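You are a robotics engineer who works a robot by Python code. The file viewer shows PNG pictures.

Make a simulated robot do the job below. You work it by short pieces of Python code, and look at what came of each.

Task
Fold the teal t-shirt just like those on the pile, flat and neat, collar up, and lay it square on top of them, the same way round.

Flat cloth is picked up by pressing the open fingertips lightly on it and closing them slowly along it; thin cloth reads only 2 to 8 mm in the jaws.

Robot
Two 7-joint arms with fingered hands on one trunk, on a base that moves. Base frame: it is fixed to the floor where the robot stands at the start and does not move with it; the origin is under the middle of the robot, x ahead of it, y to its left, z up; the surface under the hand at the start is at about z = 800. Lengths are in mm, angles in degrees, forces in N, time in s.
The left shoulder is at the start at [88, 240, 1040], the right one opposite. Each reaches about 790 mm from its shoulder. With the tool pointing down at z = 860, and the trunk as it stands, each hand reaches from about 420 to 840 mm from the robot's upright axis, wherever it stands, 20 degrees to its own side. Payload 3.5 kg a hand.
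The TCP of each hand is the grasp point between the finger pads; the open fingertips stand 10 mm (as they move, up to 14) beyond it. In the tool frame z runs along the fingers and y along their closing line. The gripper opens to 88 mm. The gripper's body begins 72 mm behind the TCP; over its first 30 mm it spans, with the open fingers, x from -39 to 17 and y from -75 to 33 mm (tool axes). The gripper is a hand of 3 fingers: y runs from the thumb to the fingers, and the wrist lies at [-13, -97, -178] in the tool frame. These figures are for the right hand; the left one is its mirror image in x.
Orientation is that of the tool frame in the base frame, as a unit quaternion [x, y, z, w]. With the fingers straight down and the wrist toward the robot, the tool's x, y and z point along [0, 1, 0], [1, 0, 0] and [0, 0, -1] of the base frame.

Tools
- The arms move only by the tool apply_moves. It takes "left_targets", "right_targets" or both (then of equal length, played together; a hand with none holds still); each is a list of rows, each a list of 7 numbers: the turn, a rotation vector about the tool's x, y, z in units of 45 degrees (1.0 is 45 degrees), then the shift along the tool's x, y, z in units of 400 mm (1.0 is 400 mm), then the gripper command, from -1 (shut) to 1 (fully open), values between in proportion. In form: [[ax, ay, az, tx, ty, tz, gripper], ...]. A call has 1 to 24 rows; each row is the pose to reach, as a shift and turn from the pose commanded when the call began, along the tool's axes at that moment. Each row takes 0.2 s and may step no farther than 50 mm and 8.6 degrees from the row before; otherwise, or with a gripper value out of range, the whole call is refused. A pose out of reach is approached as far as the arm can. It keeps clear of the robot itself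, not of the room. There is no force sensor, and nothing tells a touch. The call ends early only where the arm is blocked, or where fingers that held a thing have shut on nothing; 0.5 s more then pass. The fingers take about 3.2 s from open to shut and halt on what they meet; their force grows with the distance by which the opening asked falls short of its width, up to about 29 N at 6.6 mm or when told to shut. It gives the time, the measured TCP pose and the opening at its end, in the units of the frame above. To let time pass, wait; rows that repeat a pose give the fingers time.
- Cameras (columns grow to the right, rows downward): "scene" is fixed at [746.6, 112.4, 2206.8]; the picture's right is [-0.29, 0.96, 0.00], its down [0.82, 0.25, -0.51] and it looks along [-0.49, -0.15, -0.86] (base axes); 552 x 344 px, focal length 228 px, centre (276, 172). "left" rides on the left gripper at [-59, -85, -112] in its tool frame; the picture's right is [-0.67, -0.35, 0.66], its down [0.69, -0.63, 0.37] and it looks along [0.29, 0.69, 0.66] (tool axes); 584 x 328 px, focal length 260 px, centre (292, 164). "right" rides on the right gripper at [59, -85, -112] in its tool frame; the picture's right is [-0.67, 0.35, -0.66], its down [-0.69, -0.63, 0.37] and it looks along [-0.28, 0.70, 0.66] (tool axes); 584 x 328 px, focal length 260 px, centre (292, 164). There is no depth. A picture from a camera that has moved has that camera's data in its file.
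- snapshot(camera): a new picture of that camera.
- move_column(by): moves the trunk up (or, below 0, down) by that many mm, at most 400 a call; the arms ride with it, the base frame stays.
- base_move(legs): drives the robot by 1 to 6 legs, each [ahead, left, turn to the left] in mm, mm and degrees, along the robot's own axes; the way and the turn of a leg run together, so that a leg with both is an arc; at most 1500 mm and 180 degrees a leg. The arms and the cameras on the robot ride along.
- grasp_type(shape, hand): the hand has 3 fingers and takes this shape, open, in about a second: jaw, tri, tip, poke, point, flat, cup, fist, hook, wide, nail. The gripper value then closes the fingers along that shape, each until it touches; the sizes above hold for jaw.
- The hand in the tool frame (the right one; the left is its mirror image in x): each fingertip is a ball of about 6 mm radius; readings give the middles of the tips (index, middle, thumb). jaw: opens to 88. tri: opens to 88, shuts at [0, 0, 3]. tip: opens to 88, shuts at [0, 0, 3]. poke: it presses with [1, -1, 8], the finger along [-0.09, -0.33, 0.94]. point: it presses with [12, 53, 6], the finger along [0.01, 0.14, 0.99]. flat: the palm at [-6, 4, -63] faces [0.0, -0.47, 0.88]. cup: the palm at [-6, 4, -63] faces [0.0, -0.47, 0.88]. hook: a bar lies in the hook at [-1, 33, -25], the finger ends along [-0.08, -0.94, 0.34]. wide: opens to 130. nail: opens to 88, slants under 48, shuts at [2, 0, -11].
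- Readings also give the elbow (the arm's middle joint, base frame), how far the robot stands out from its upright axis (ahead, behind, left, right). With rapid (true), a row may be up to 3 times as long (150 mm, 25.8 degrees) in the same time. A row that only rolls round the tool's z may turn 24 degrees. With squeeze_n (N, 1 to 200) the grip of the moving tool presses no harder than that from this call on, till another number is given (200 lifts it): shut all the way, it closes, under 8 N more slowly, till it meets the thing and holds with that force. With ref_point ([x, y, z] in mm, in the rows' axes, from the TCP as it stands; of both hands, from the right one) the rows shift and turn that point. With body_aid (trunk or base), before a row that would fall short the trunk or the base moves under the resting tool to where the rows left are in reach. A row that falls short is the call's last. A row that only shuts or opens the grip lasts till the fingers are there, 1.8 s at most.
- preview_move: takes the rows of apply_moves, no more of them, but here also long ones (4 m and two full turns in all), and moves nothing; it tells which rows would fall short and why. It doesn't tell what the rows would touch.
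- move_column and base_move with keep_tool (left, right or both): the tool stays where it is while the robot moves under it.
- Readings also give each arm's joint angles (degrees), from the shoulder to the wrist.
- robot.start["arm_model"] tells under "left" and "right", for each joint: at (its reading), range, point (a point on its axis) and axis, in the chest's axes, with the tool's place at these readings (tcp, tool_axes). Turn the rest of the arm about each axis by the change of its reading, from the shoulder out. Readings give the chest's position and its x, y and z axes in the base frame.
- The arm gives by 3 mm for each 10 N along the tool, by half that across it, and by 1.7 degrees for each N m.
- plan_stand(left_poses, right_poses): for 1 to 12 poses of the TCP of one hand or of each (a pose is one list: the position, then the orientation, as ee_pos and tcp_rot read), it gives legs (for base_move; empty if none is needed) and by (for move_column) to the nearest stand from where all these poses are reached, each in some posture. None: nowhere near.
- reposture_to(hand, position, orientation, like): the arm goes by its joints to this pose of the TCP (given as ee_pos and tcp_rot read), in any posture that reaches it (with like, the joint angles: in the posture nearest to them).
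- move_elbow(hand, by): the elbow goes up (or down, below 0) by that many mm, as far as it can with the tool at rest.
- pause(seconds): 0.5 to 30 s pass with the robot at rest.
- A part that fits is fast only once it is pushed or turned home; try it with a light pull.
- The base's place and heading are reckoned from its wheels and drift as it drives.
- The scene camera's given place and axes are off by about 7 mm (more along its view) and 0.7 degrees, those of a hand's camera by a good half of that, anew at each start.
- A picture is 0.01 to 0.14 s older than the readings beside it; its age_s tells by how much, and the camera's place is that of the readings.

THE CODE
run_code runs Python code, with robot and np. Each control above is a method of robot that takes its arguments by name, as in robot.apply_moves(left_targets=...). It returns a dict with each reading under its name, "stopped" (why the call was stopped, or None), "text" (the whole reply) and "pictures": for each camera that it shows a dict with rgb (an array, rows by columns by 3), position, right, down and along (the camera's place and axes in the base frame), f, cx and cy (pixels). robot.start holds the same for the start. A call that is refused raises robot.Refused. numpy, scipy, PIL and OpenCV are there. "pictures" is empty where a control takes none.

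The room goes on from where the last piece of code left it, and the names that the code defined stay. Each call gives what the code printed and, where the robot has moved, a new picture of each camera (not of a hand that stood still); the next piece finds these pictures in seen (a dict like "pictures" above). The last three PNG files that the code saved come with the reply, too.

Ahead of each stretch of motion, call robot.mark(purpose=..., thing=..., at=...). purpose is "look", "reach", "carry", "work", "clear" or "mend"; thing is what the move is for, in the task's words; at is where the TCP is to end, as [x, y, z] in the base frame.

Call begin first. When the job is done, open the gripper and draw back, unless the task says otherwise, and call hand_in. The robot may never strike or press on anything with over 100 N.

Request:
begin()

```text
The code runs in /workdir/runs/start0.
t: 0.0
left_ee_pos: [408.4, 387.6, 1066.8]
left_tcp_rot: [0.707, 0.707, -0.001, 0.0]
left_finger_gap: 87.7
left_shape: jaw
left_fingertips: [[-4.8, 48.4, 1.6], [9.1, 49.4, 3.8], [-0.4, -49.9, 0.7]]
left_joint angles: [-3.3, 95.4, 60.2, 120.6, 132.0, -111.9, 71.3]
left_elbow: [114.0, 538.0, 1087.0]
right_ee_pos: [547.3, -96.2, 1100.7]
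right_tcp_rot: [0.707, 0.707, -0.001, 0.0]
right_finger_gap: 87.6
right_shape: jaw
right_fingertips: [[4.5, 48.9, 1.7], [-8.7, 50.2, 2.5], [0.6, -50.0, 0.8]]
right_joint angles: [131.8, 62.0, -78.7, 101.7, -124.5, 103.7, -143.0]
right_elbow: [332.0, -367.0, 1222.0]
trunk travel left (down, up): [-134.0, 321.0]
robot x, y, heading: [0.6, 2.1, -0.1]
stands out: [610.0, 240.0, 610.0, 430.0]
chest position: [54.4, 1.1, 1048.5]
chest axes: [[0.9627, -0.0003, -0.2706], [0.0, 1.0, -0.0011], [0.2706, 0.001, 0.9627]]
at 0 s; pictures: scene, right, left
```

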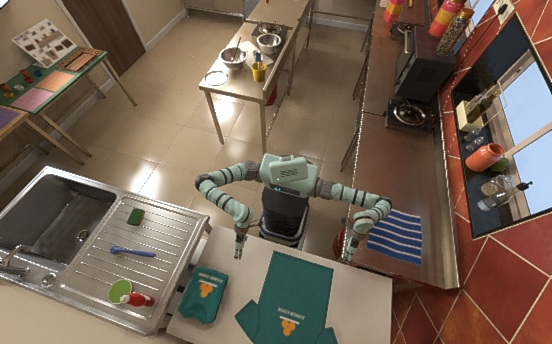

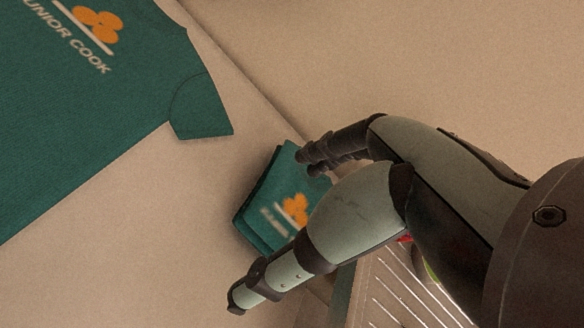

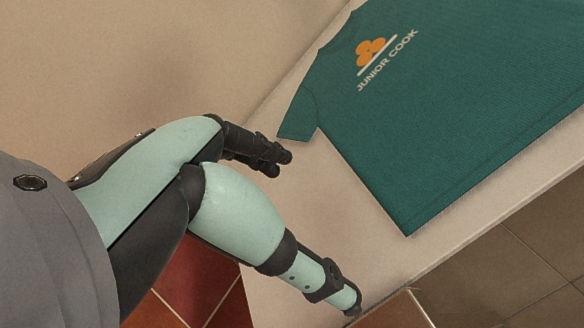

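```python
from PIL import Image
import cv2
print(robot.start.keys())
P=robot.start['pictures']
for k,v in P.items():
    print(k,{a:b for a,b in v.items() if a!='rgb'})
print(robot.start['arm_model'])
im=Image.fromarray(P['scene']['rgb'])
im.crop((150,200,410,344)).resize((1560,864),Image.BICUBIC).save('s.png')
Image.fromarray(P['right']['rgb']).resize((1752,984),Image.BICUBIC).save('r.png')
Image.fromarray(P['left']['rgb']).resize((1752,984),Image.BICUBIC).save('l.png')
```

```text
dict_keys(['stopped', 'text', 't', 'left_ee_pos', 'left_tcp_rot', 'left_finger_gap', 'left_shape', 'left_fingertips', 'left_joint angles', 'left_elbow', 'right_ee_pos', 'right_tcp_rot', 'right_finger_gap', 'right_shape', 'right_fingertips', 'right_joint angles', 'right_elbow', 'trunk travel left (down, up)', 'robot x, y, heading', 'stands out', 'chest position', 'chest axes', 'pictures', 'arm_model'])
scene {'position': array([ 746.6,  112.4, 2206.8]), 'right': array([-0.2939,  0.9558,  0.    ]), 'down': array([ 0.8231,  0.2531, -0.5083]), 'along': array([-0.4859, -0.1494, -0.8612]), 'f': 228.1, 'cx': 276.0, 'cy': 172.0, 'age_s': 0.028}
right {'position': array([ 462.3,  -37.4, 1213.8]), 'right': array([ 0.3501, -0.6692,  0.6555]), 'down': array([-0.631 , -0.6857, -0.3631]), 'along': array([ 0.6924, -0.2864, -0.6622]), 'f': 259.6, 'cx': 292.0, 'cy': 164.0, 'age_s': 0.027}
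left {'position': array([ 324.5,  328.3, 1179.3]), 'right': array([-0.3508, -0.6709, -0.6533]), 'down': array([-0.6303,  0.6851, -0.3651]), 'along': array([ 0.6926,  0.2837, -0.6633]), 'f': 259.6, 'cx': 292.0, 'cy': 164.0, 'age_s': 0.05}
{'left': {'at': [-3.32, 95.38, 60.21, 120.57, 131.97, -111.95, 71.26], 'range': [[-66.0, 170.0], [-23.0, 147.0], [-147.0, 147.0], [2.0, 144.0], [-164.0, 164.0], [-164.0, 164.0], [-172.0, 172.0]], 'point': [[36.1, 171.9, 0.6], [34.9, 239.3, 0.7], [33.8, 329.2, 9.3], [46.8, 536.9, 53.5], [97.7, 508.5, 129.7], [189.7, 397.9, 260.4], [233.5, 397.9, 227.2]], 'axis': [[0.0013, -0.955, -0.2965], [0.9985, 0.0174, -0.0518], [0.0125, -0.9954, -0.0951], [0.8401, 0.062, -0.5388], [-0.4732, 0.5693, -0.6723], [-0.8938, -0.2789, -0.3511], [-0.7966, -0.0011, 0.6045]], 'slides': [False, False, False, False, False, False, False], 'tcp': [331.4, 385.4, 115.7], 'tool_axes': [[-0.001, 1.0, 0.0006], [0.9622, 0.0008, 0.2725], [0.2725, 0.0008, -0.9622]]}, 'right': {'at': [131.78, 62.04, -78.66, 101.72, -124.48, 103.66, -142.96], 'range': [[-66.0, 170.0], [-23.0, 147.0], [-147.0, 147.0], [2.0, 144.0], [-164.0, 164.0], [-164.0, 164.0], [-172.0, 172.0]], 'point': [[36.2, -174.1, 0.3], [50.9, -231.7, 32.0], [98.5, -280.0, 91.7], [220.5, -368.4, 241.9], [262.2, -293.1, 284.3], [314.3, -111.5, 330.0], [358.2, -111.4, 296.7]], 'axis': [[-0.0008, -0.9556, 0.2945], [0.6689, -0.2194, -0.7103], [0.5265, -0.5347, 0.661], [-0.759, 0.0547, 0.6488], [0.2682, 0.9343, 0.2349], [0.0827, 0.6919, -0.7172], [0.7968, 0.0014, -0.6042]], 'slides': [False, False, False, False, False, False, False], 'tcp': [456.0, -98.5, 185.3], 'tool_axes': [[-0.0011, 1.0, 0.0009], [0.9621, 0.0008, 0.2727], [0.2727, 0.0011, -0.9621]]}}
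at 0 s; pictures: s.png, r.png, l.png
```

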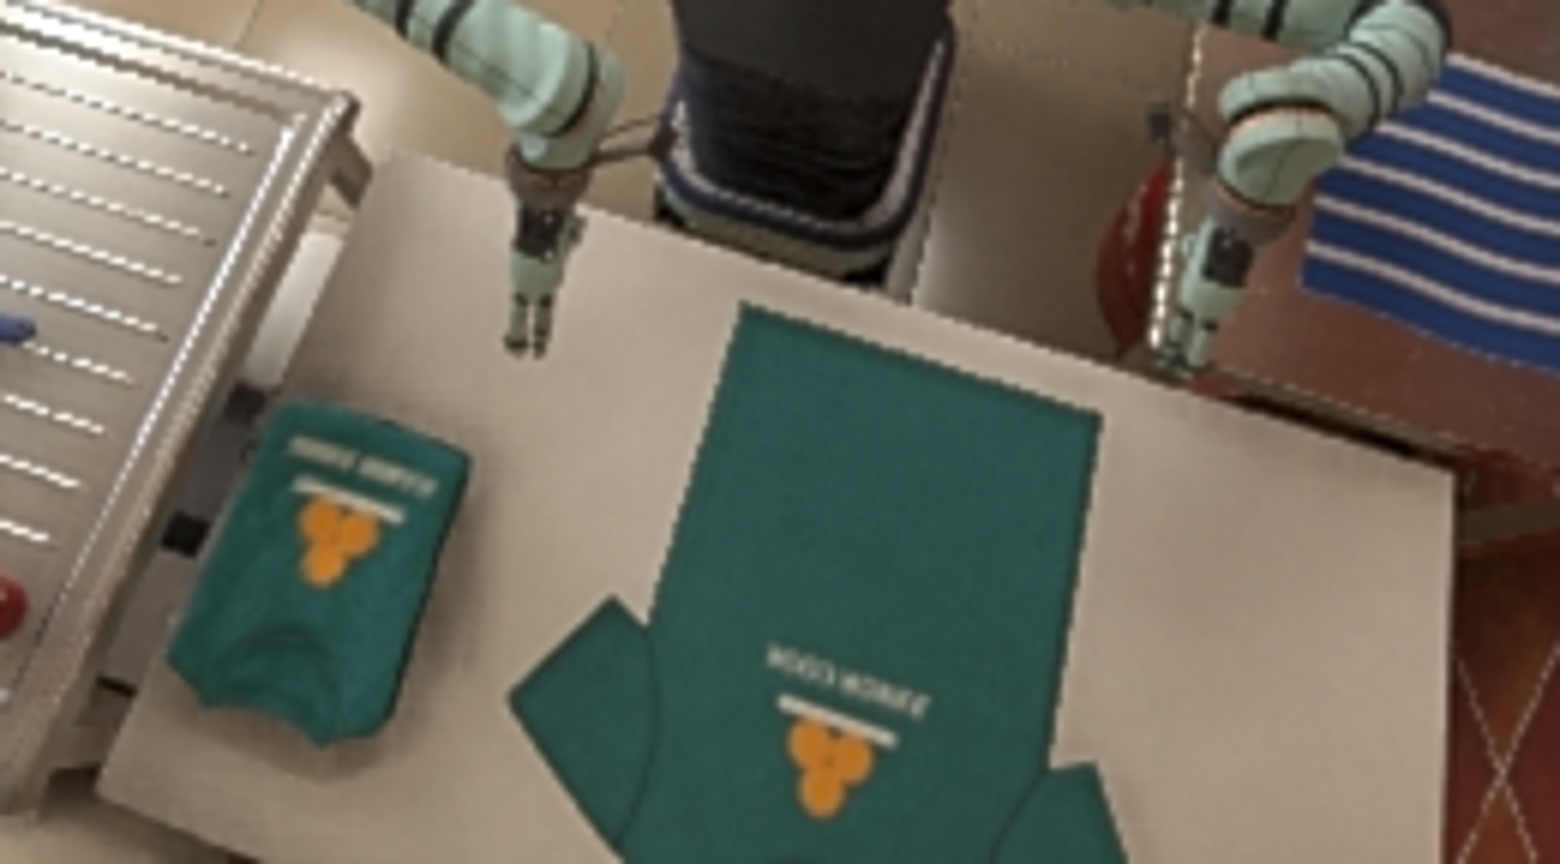

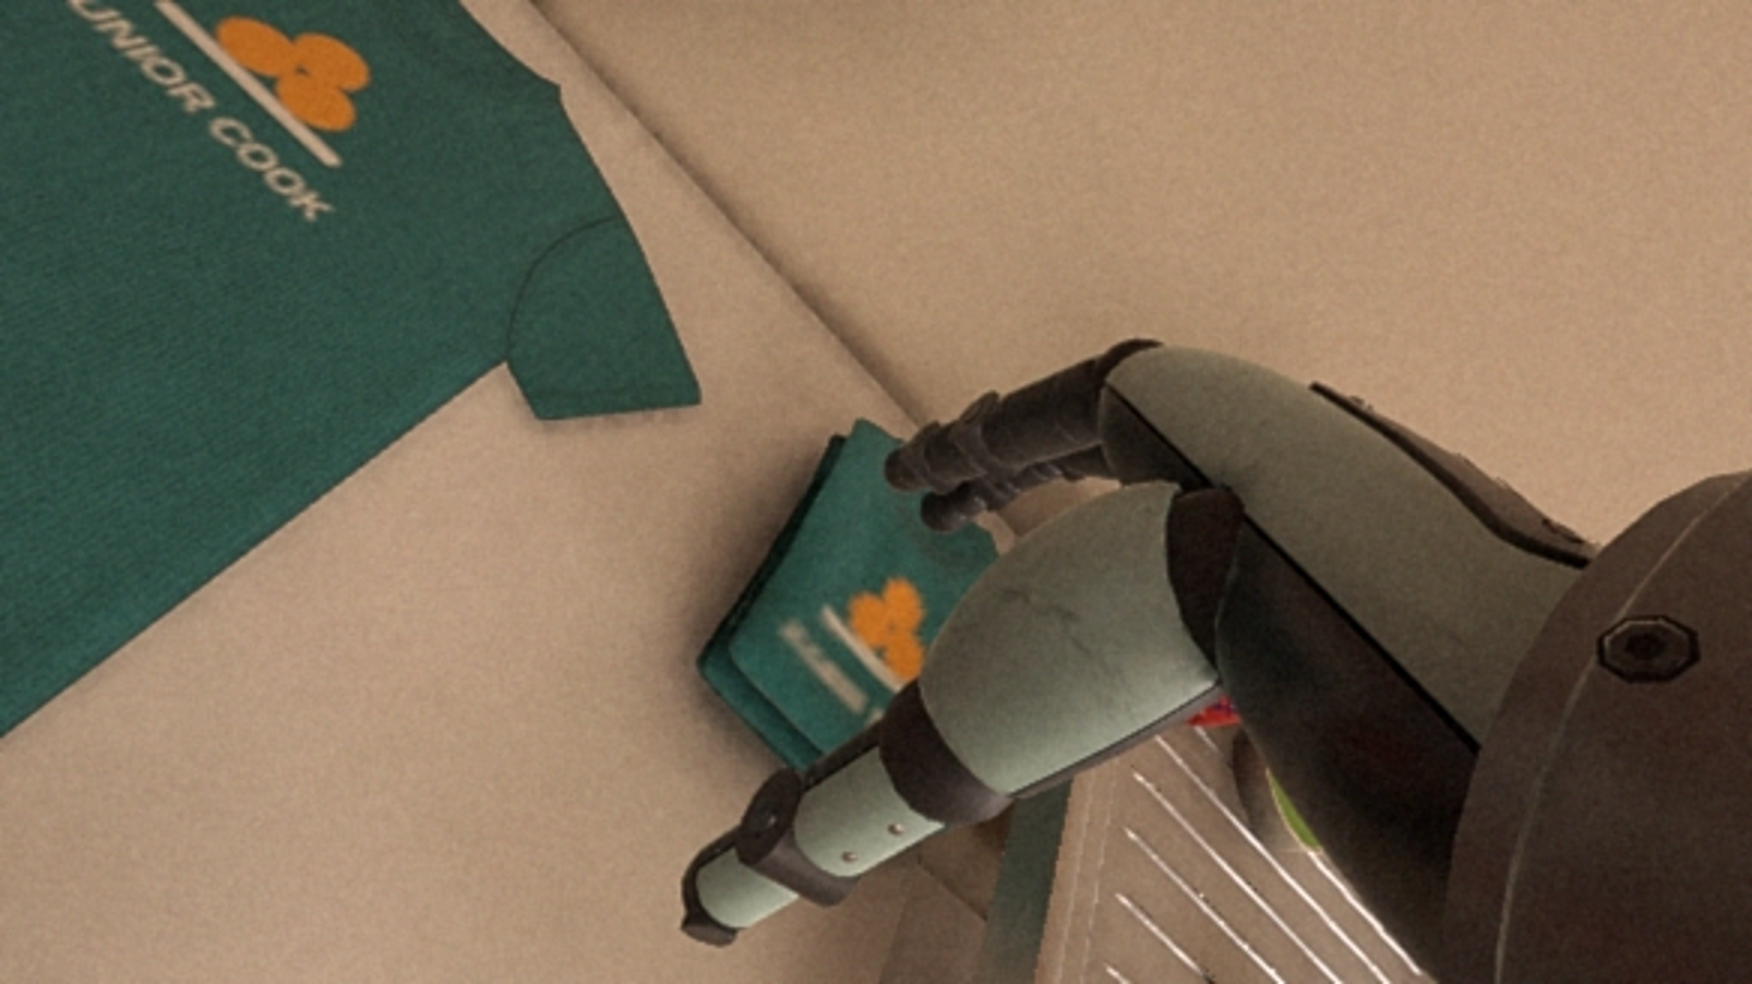

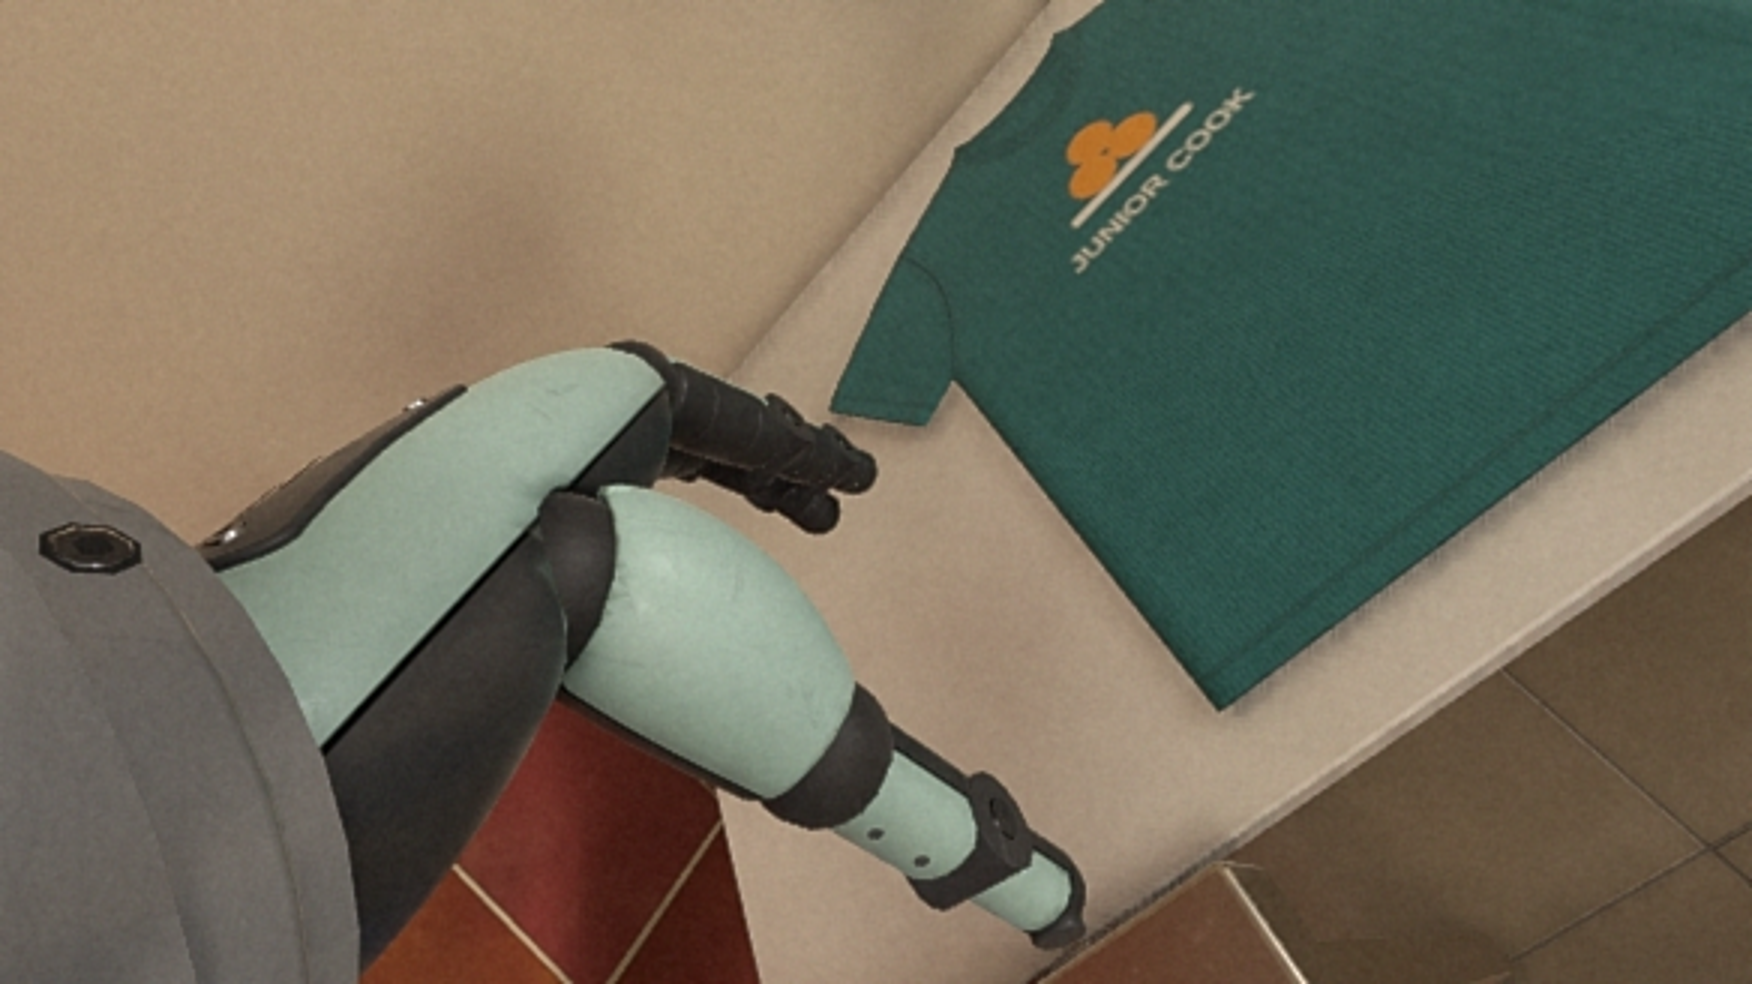

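```python
from PIL import ImageDraw
def proj(c,p):
    p=np.asarray(p,float); d=p-c['position']
    z=d@c['along']
    return np.stack([c['cx']+c['f']*(d@c['right'])/z, c['cy']+c['f']*(d@c['down'])/z],-1), z
def ray(c,u,v):
    d=c['along']+c['right']*(u-c['cx'])/c['f']+c['down']*(v-c['cy'])/c['f']
    return d/np.linalg.norm(d)
def hit(c,u,v,z=800):
    d=ray(c,u,v); return c['position']+d*(z-c['position'][2])/d[2]
def tri(obs):
    A=np.zeros((3,3));b=np.zeros(3)
    for c,u,v in obs:
        d=ray(c,u,v);M=np.eye(3)-np.outer(d,d);A+=M;b+=M@c['position']
    p=np.linalg.solve(A,b)
    return p,[float(np.linalg.norm(np.cross(p-c['position'],ray(c,u,v)))) for c,u,v in obs]
def ortho(c,z=800,xr=(250,1100),yr=(-650,650),s=1.2,name=None,grid=50,gain=1.0):
    xs=np.arange(xr[1],xr[0],-1/s); ys=np.arange(yr[1],yr[0],-1/s)
    X,Y=np.meshgrid(xs,ys,indexing='ij')
    uv,zz=proj(c,np.stack([X,Y,np.full_like(X,z)],-1))
    uv[zz<10]=-100
    im=cv2.remap(c['rgb'],(uv[...,0]-.5).astype('f4'),(uv[...,1]-.5).astype('f4'),cv2.INTER_CUBIC)
    im=np.clip(im*gain,0,255).astype('u1')
    I=Image.fromarray(im); D=ImageDraw.Draw(I,'RGBA')
    if grid:
        for x in range(int(np.ceil(xr[0]/grid))*grid,xr[1],grid):
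            r=(xr[1]-x)*s; D.line([(0,r),(I.width,r)],fill=(255,255,255,70 if x%100==0 else 30)); D.text((2,r),str(x),fill=(255,255,0,255))
        for y in range(int(np.ceil(yr[0]/grid))*grid,yr[1],grid):
            r=(yr[1]-y)*s; D.line([(r,0),(r,I.height)],fill=(255,255,255,70 if y%100==0 else 30)); D.text((r+2,2),str(y),fill=(255,255,0,255))
    if name: I.save(name)
    return I
for k in P: ortho(P[k],name='o_'+k+'.png',gain=1.3)
```

```text
at 0 s; pictures: o_scene.png, o_right.png, o_left.png
```

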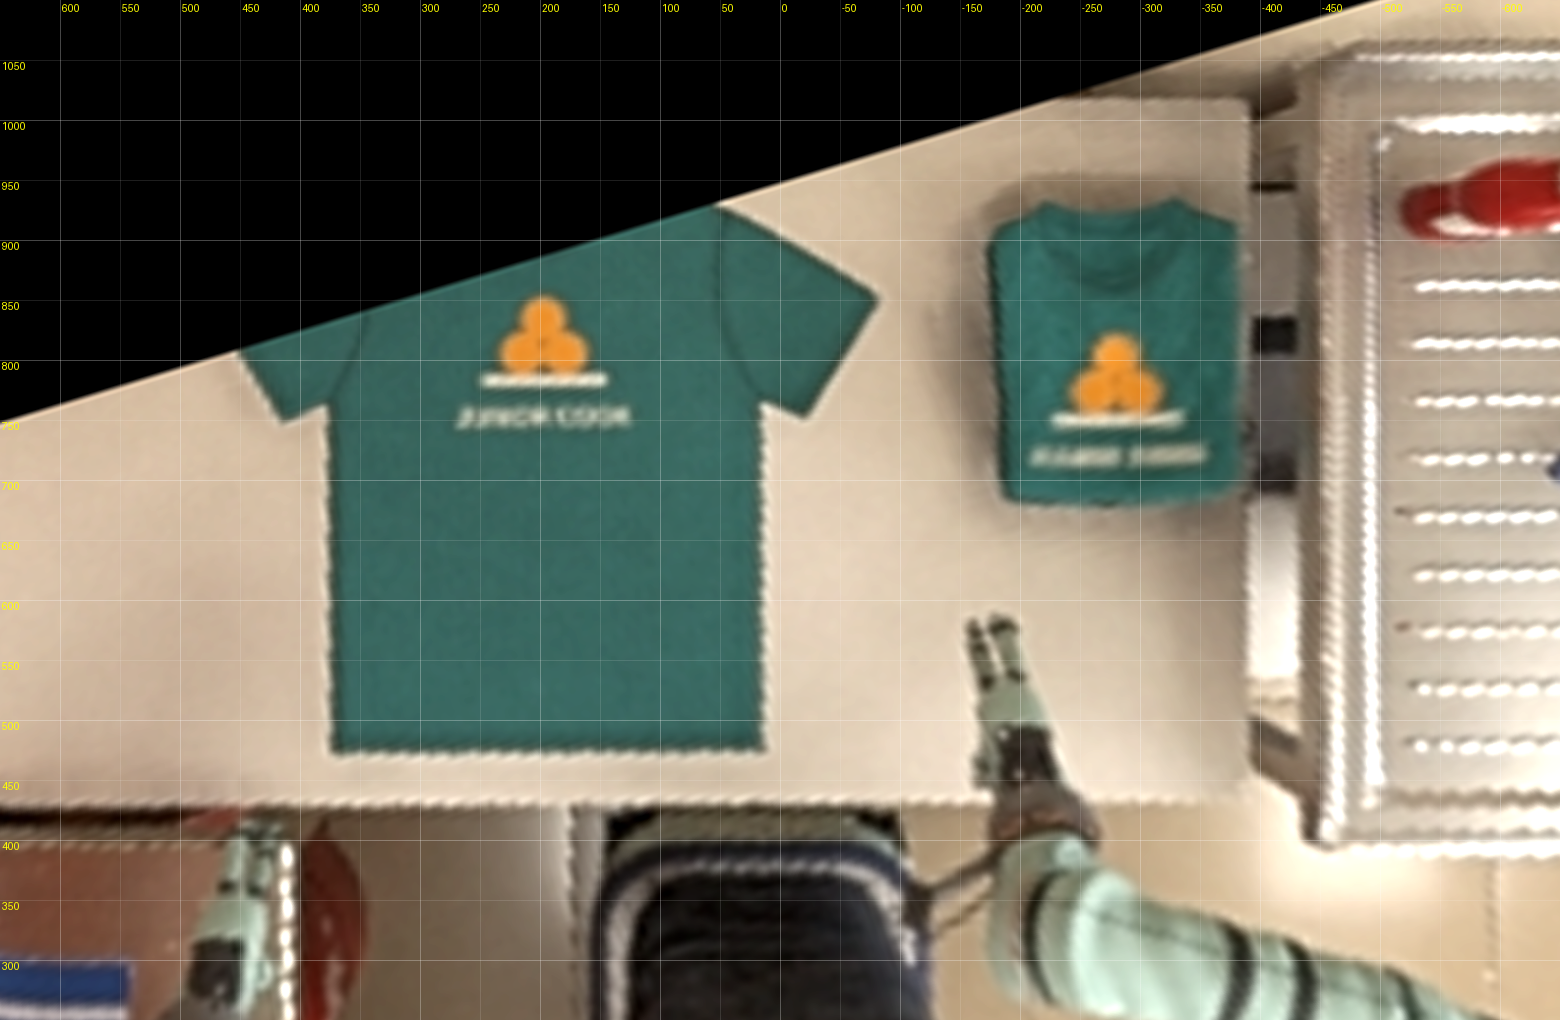

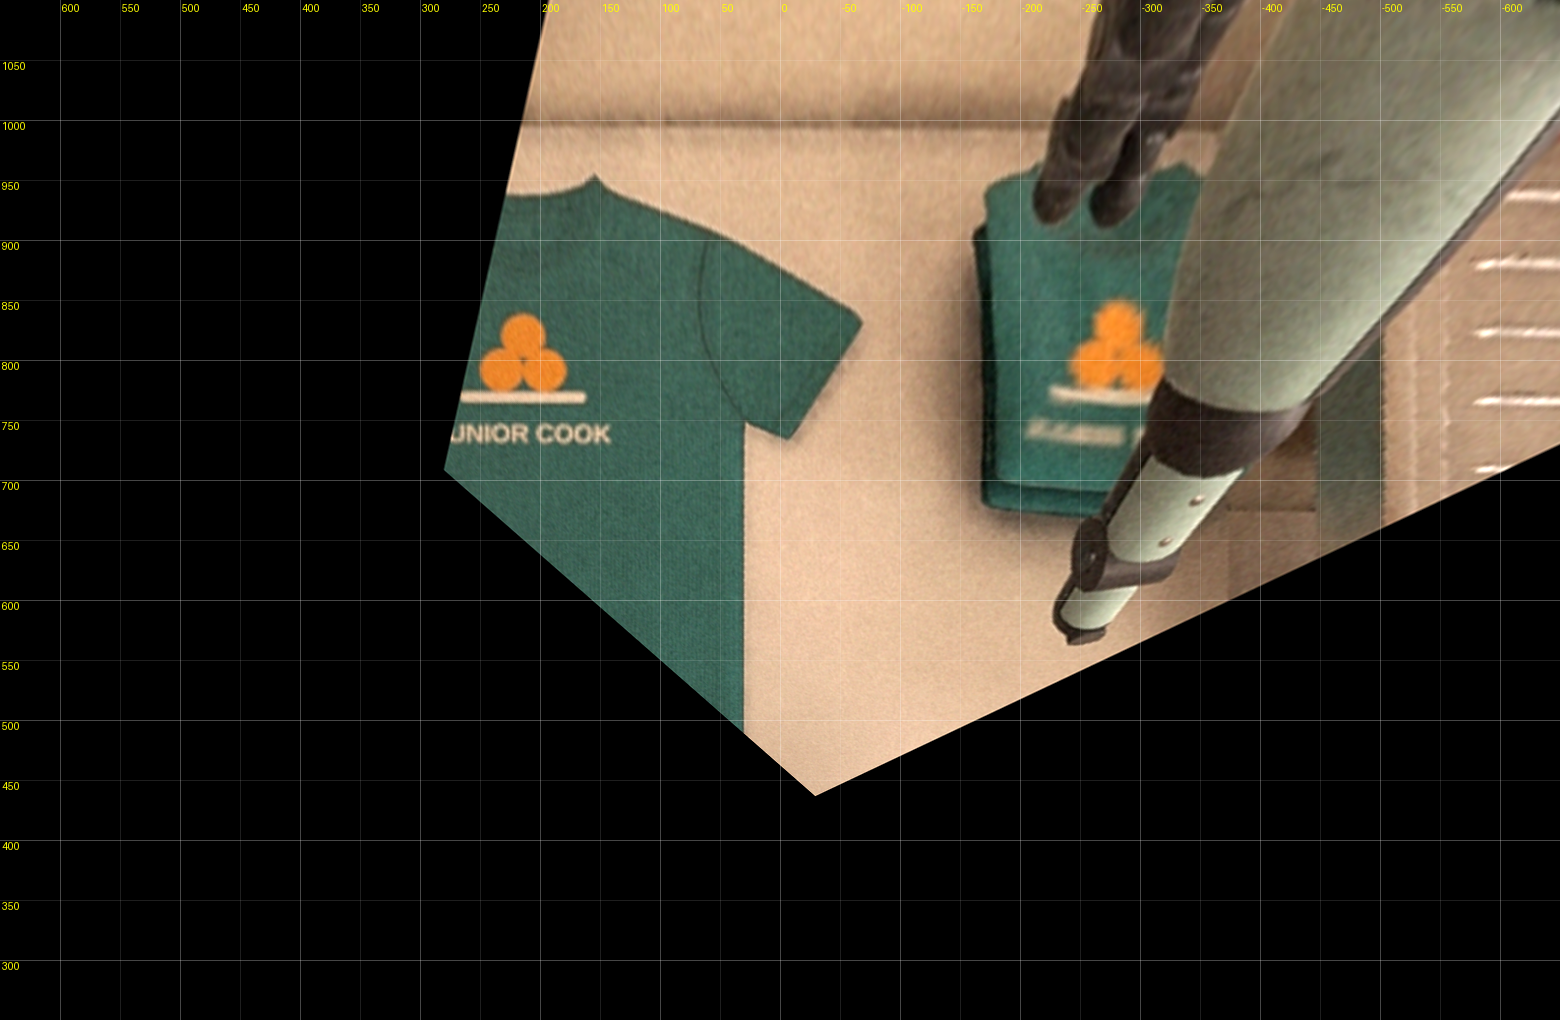

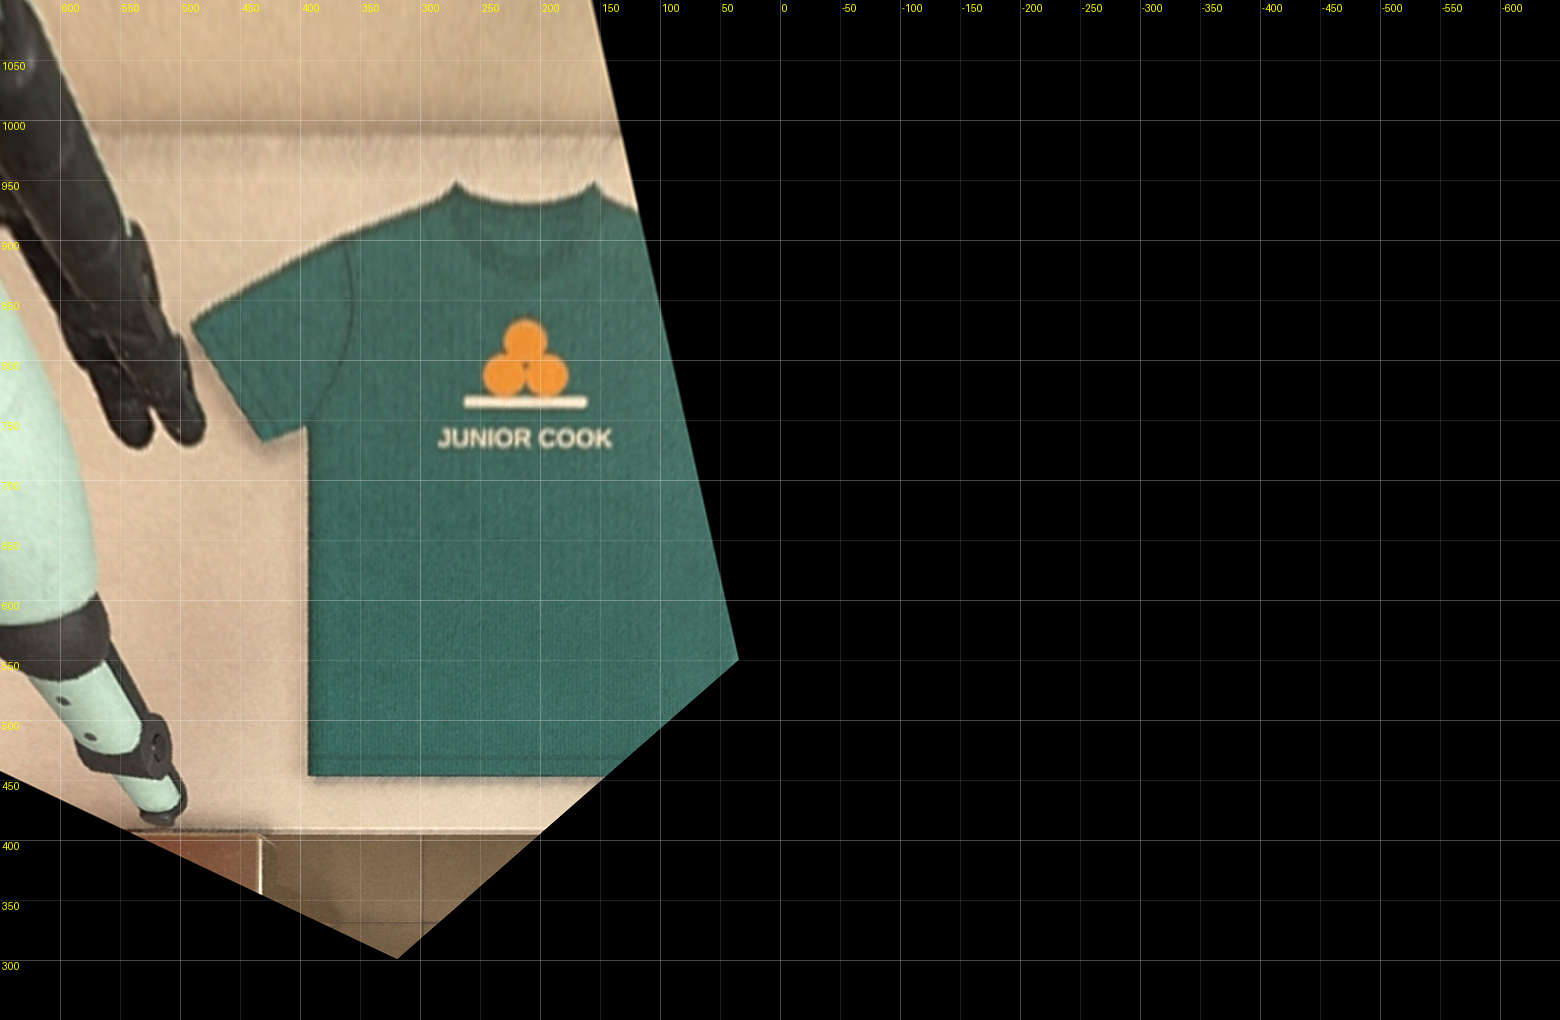

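```python
def avgsnap(cam,n=6):
    ims=[]
    for i in range(n):
        r=robot.snapshot(camera=cam); c=r['pictures'][cam]; ims.append(c['rgb'].astype(float))
    c=dict(c); c['rgb']=np.clip(np.mean(ims,0)+.5,0,255).astype('u1'); return c
S0=avgsnap('scene'); R0=avgsnap('right'); L0=avgsnap('left')
def crop(c,box,k,name,gain=1.0,gamma=1.0):
    a=np.clip(255*(c['rgb']/255.*gain)**gamma,0,255).astype('u1')
    Image.fromarray(a).crop(box).resize(((box[2]-box[0])*k,(box[3]-box[1])*k),Image.BICUBIC).save(name)
crop(R0,(220,125,350,270),8,'a.png',1.3,.7)
crop(S0,(165,255,245,335),12,'b.png',1.1,.8)
crop(S0,(0,0,552,344),3,'c.png')
import os; print(os.cpu_count())
```

```text
2
at 0 s; pictures: a.png, b.png, c.png
```

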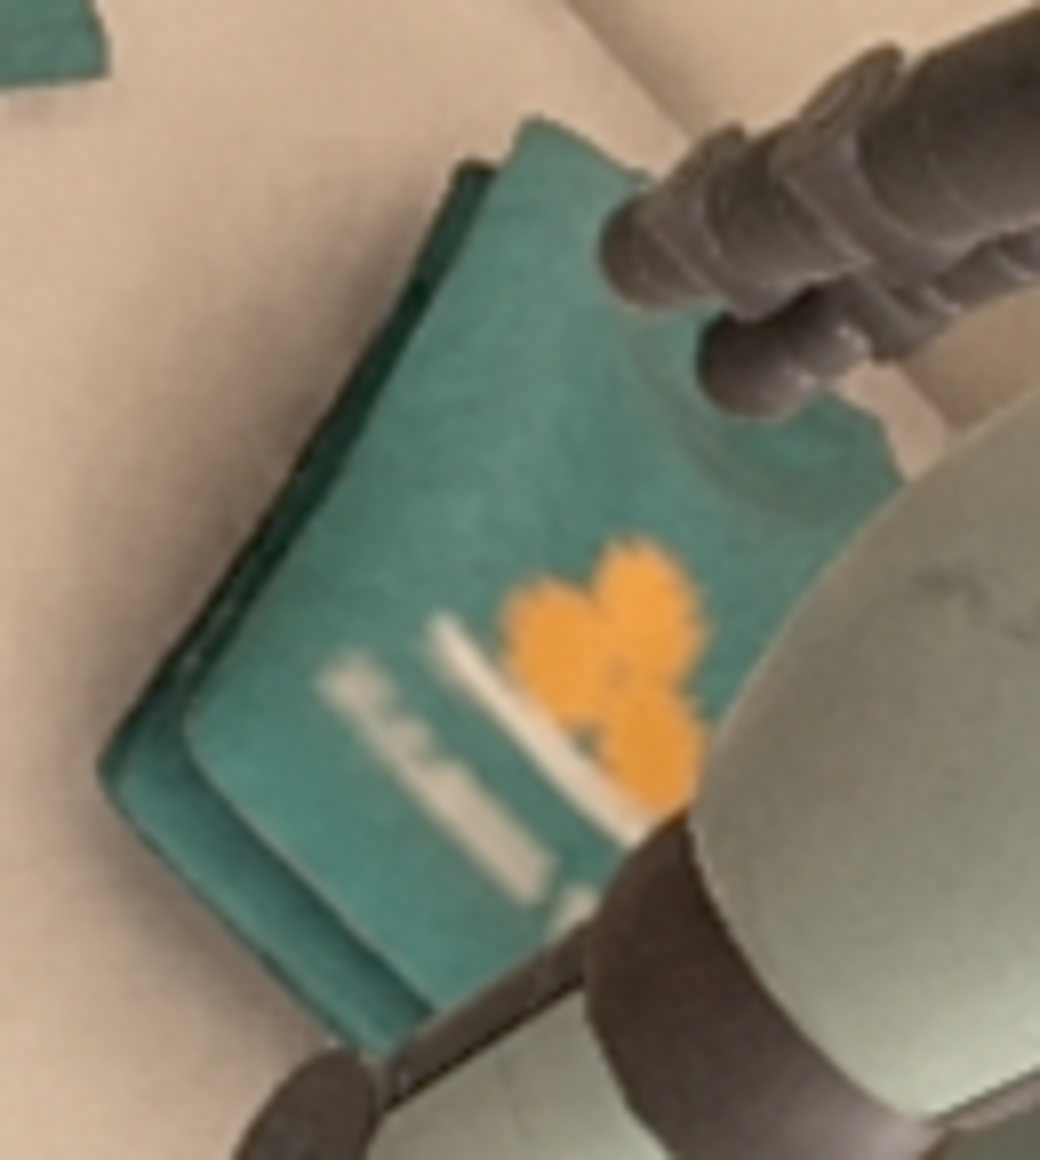

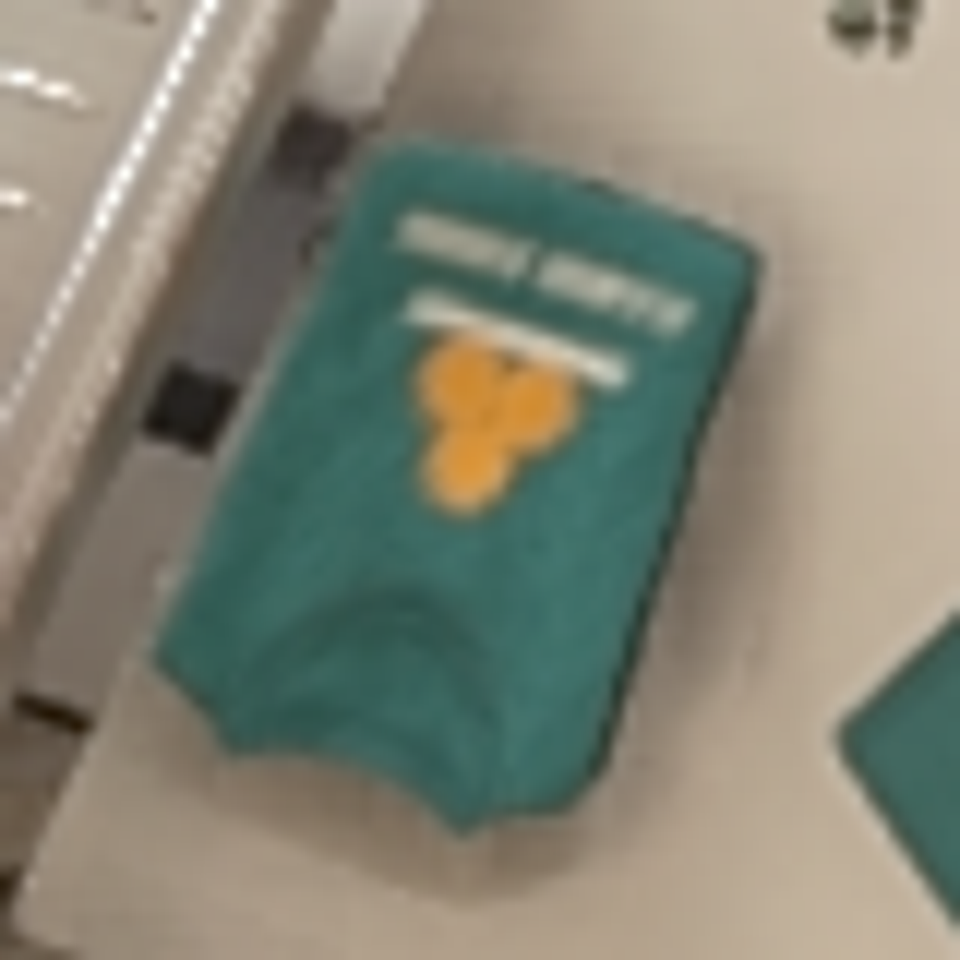

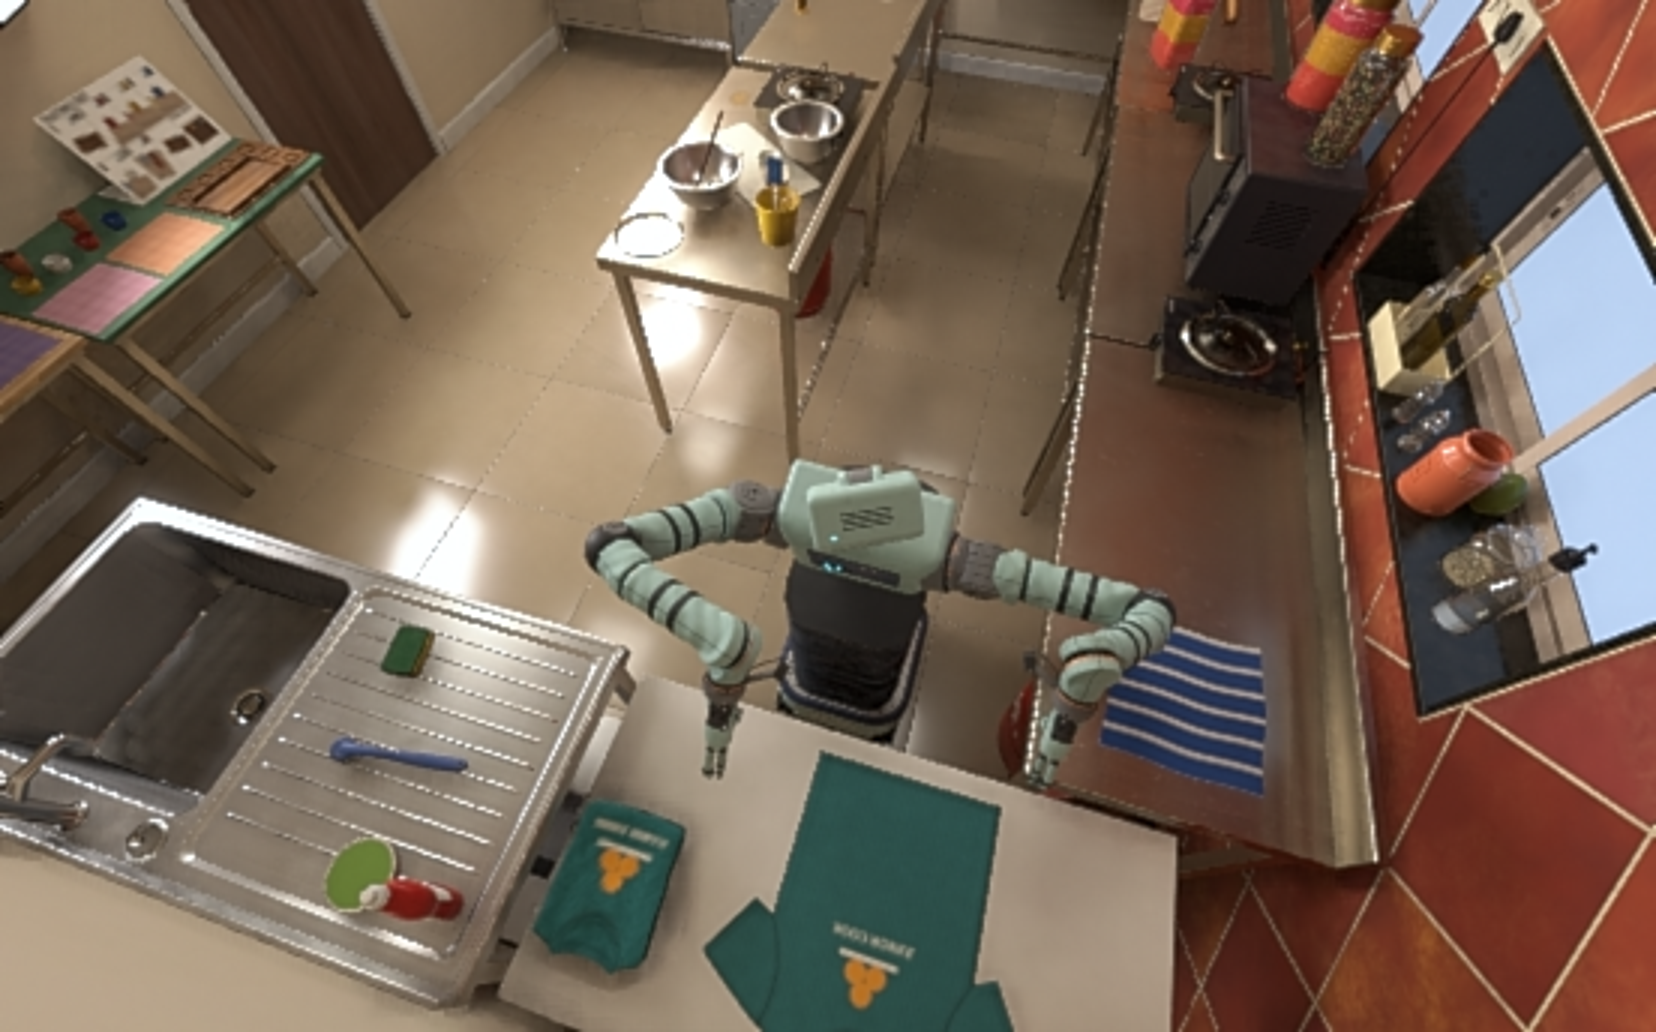

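```python
ortho(S0,xr=(400,1030),yr=(-420,520),s=1.8,name='a.png',gain=1.2)
ortho(R0,xr=(400,1030),yr=(-420,520),s=1.8,name='b.png',gain=1.3)
ortho(L0,xr=(400,1030),yr=(-420,520),s=1.8,name='c.png',gain=1.3)
```

```text
at 0 s; pictures: a.png, b.png, c.png
```

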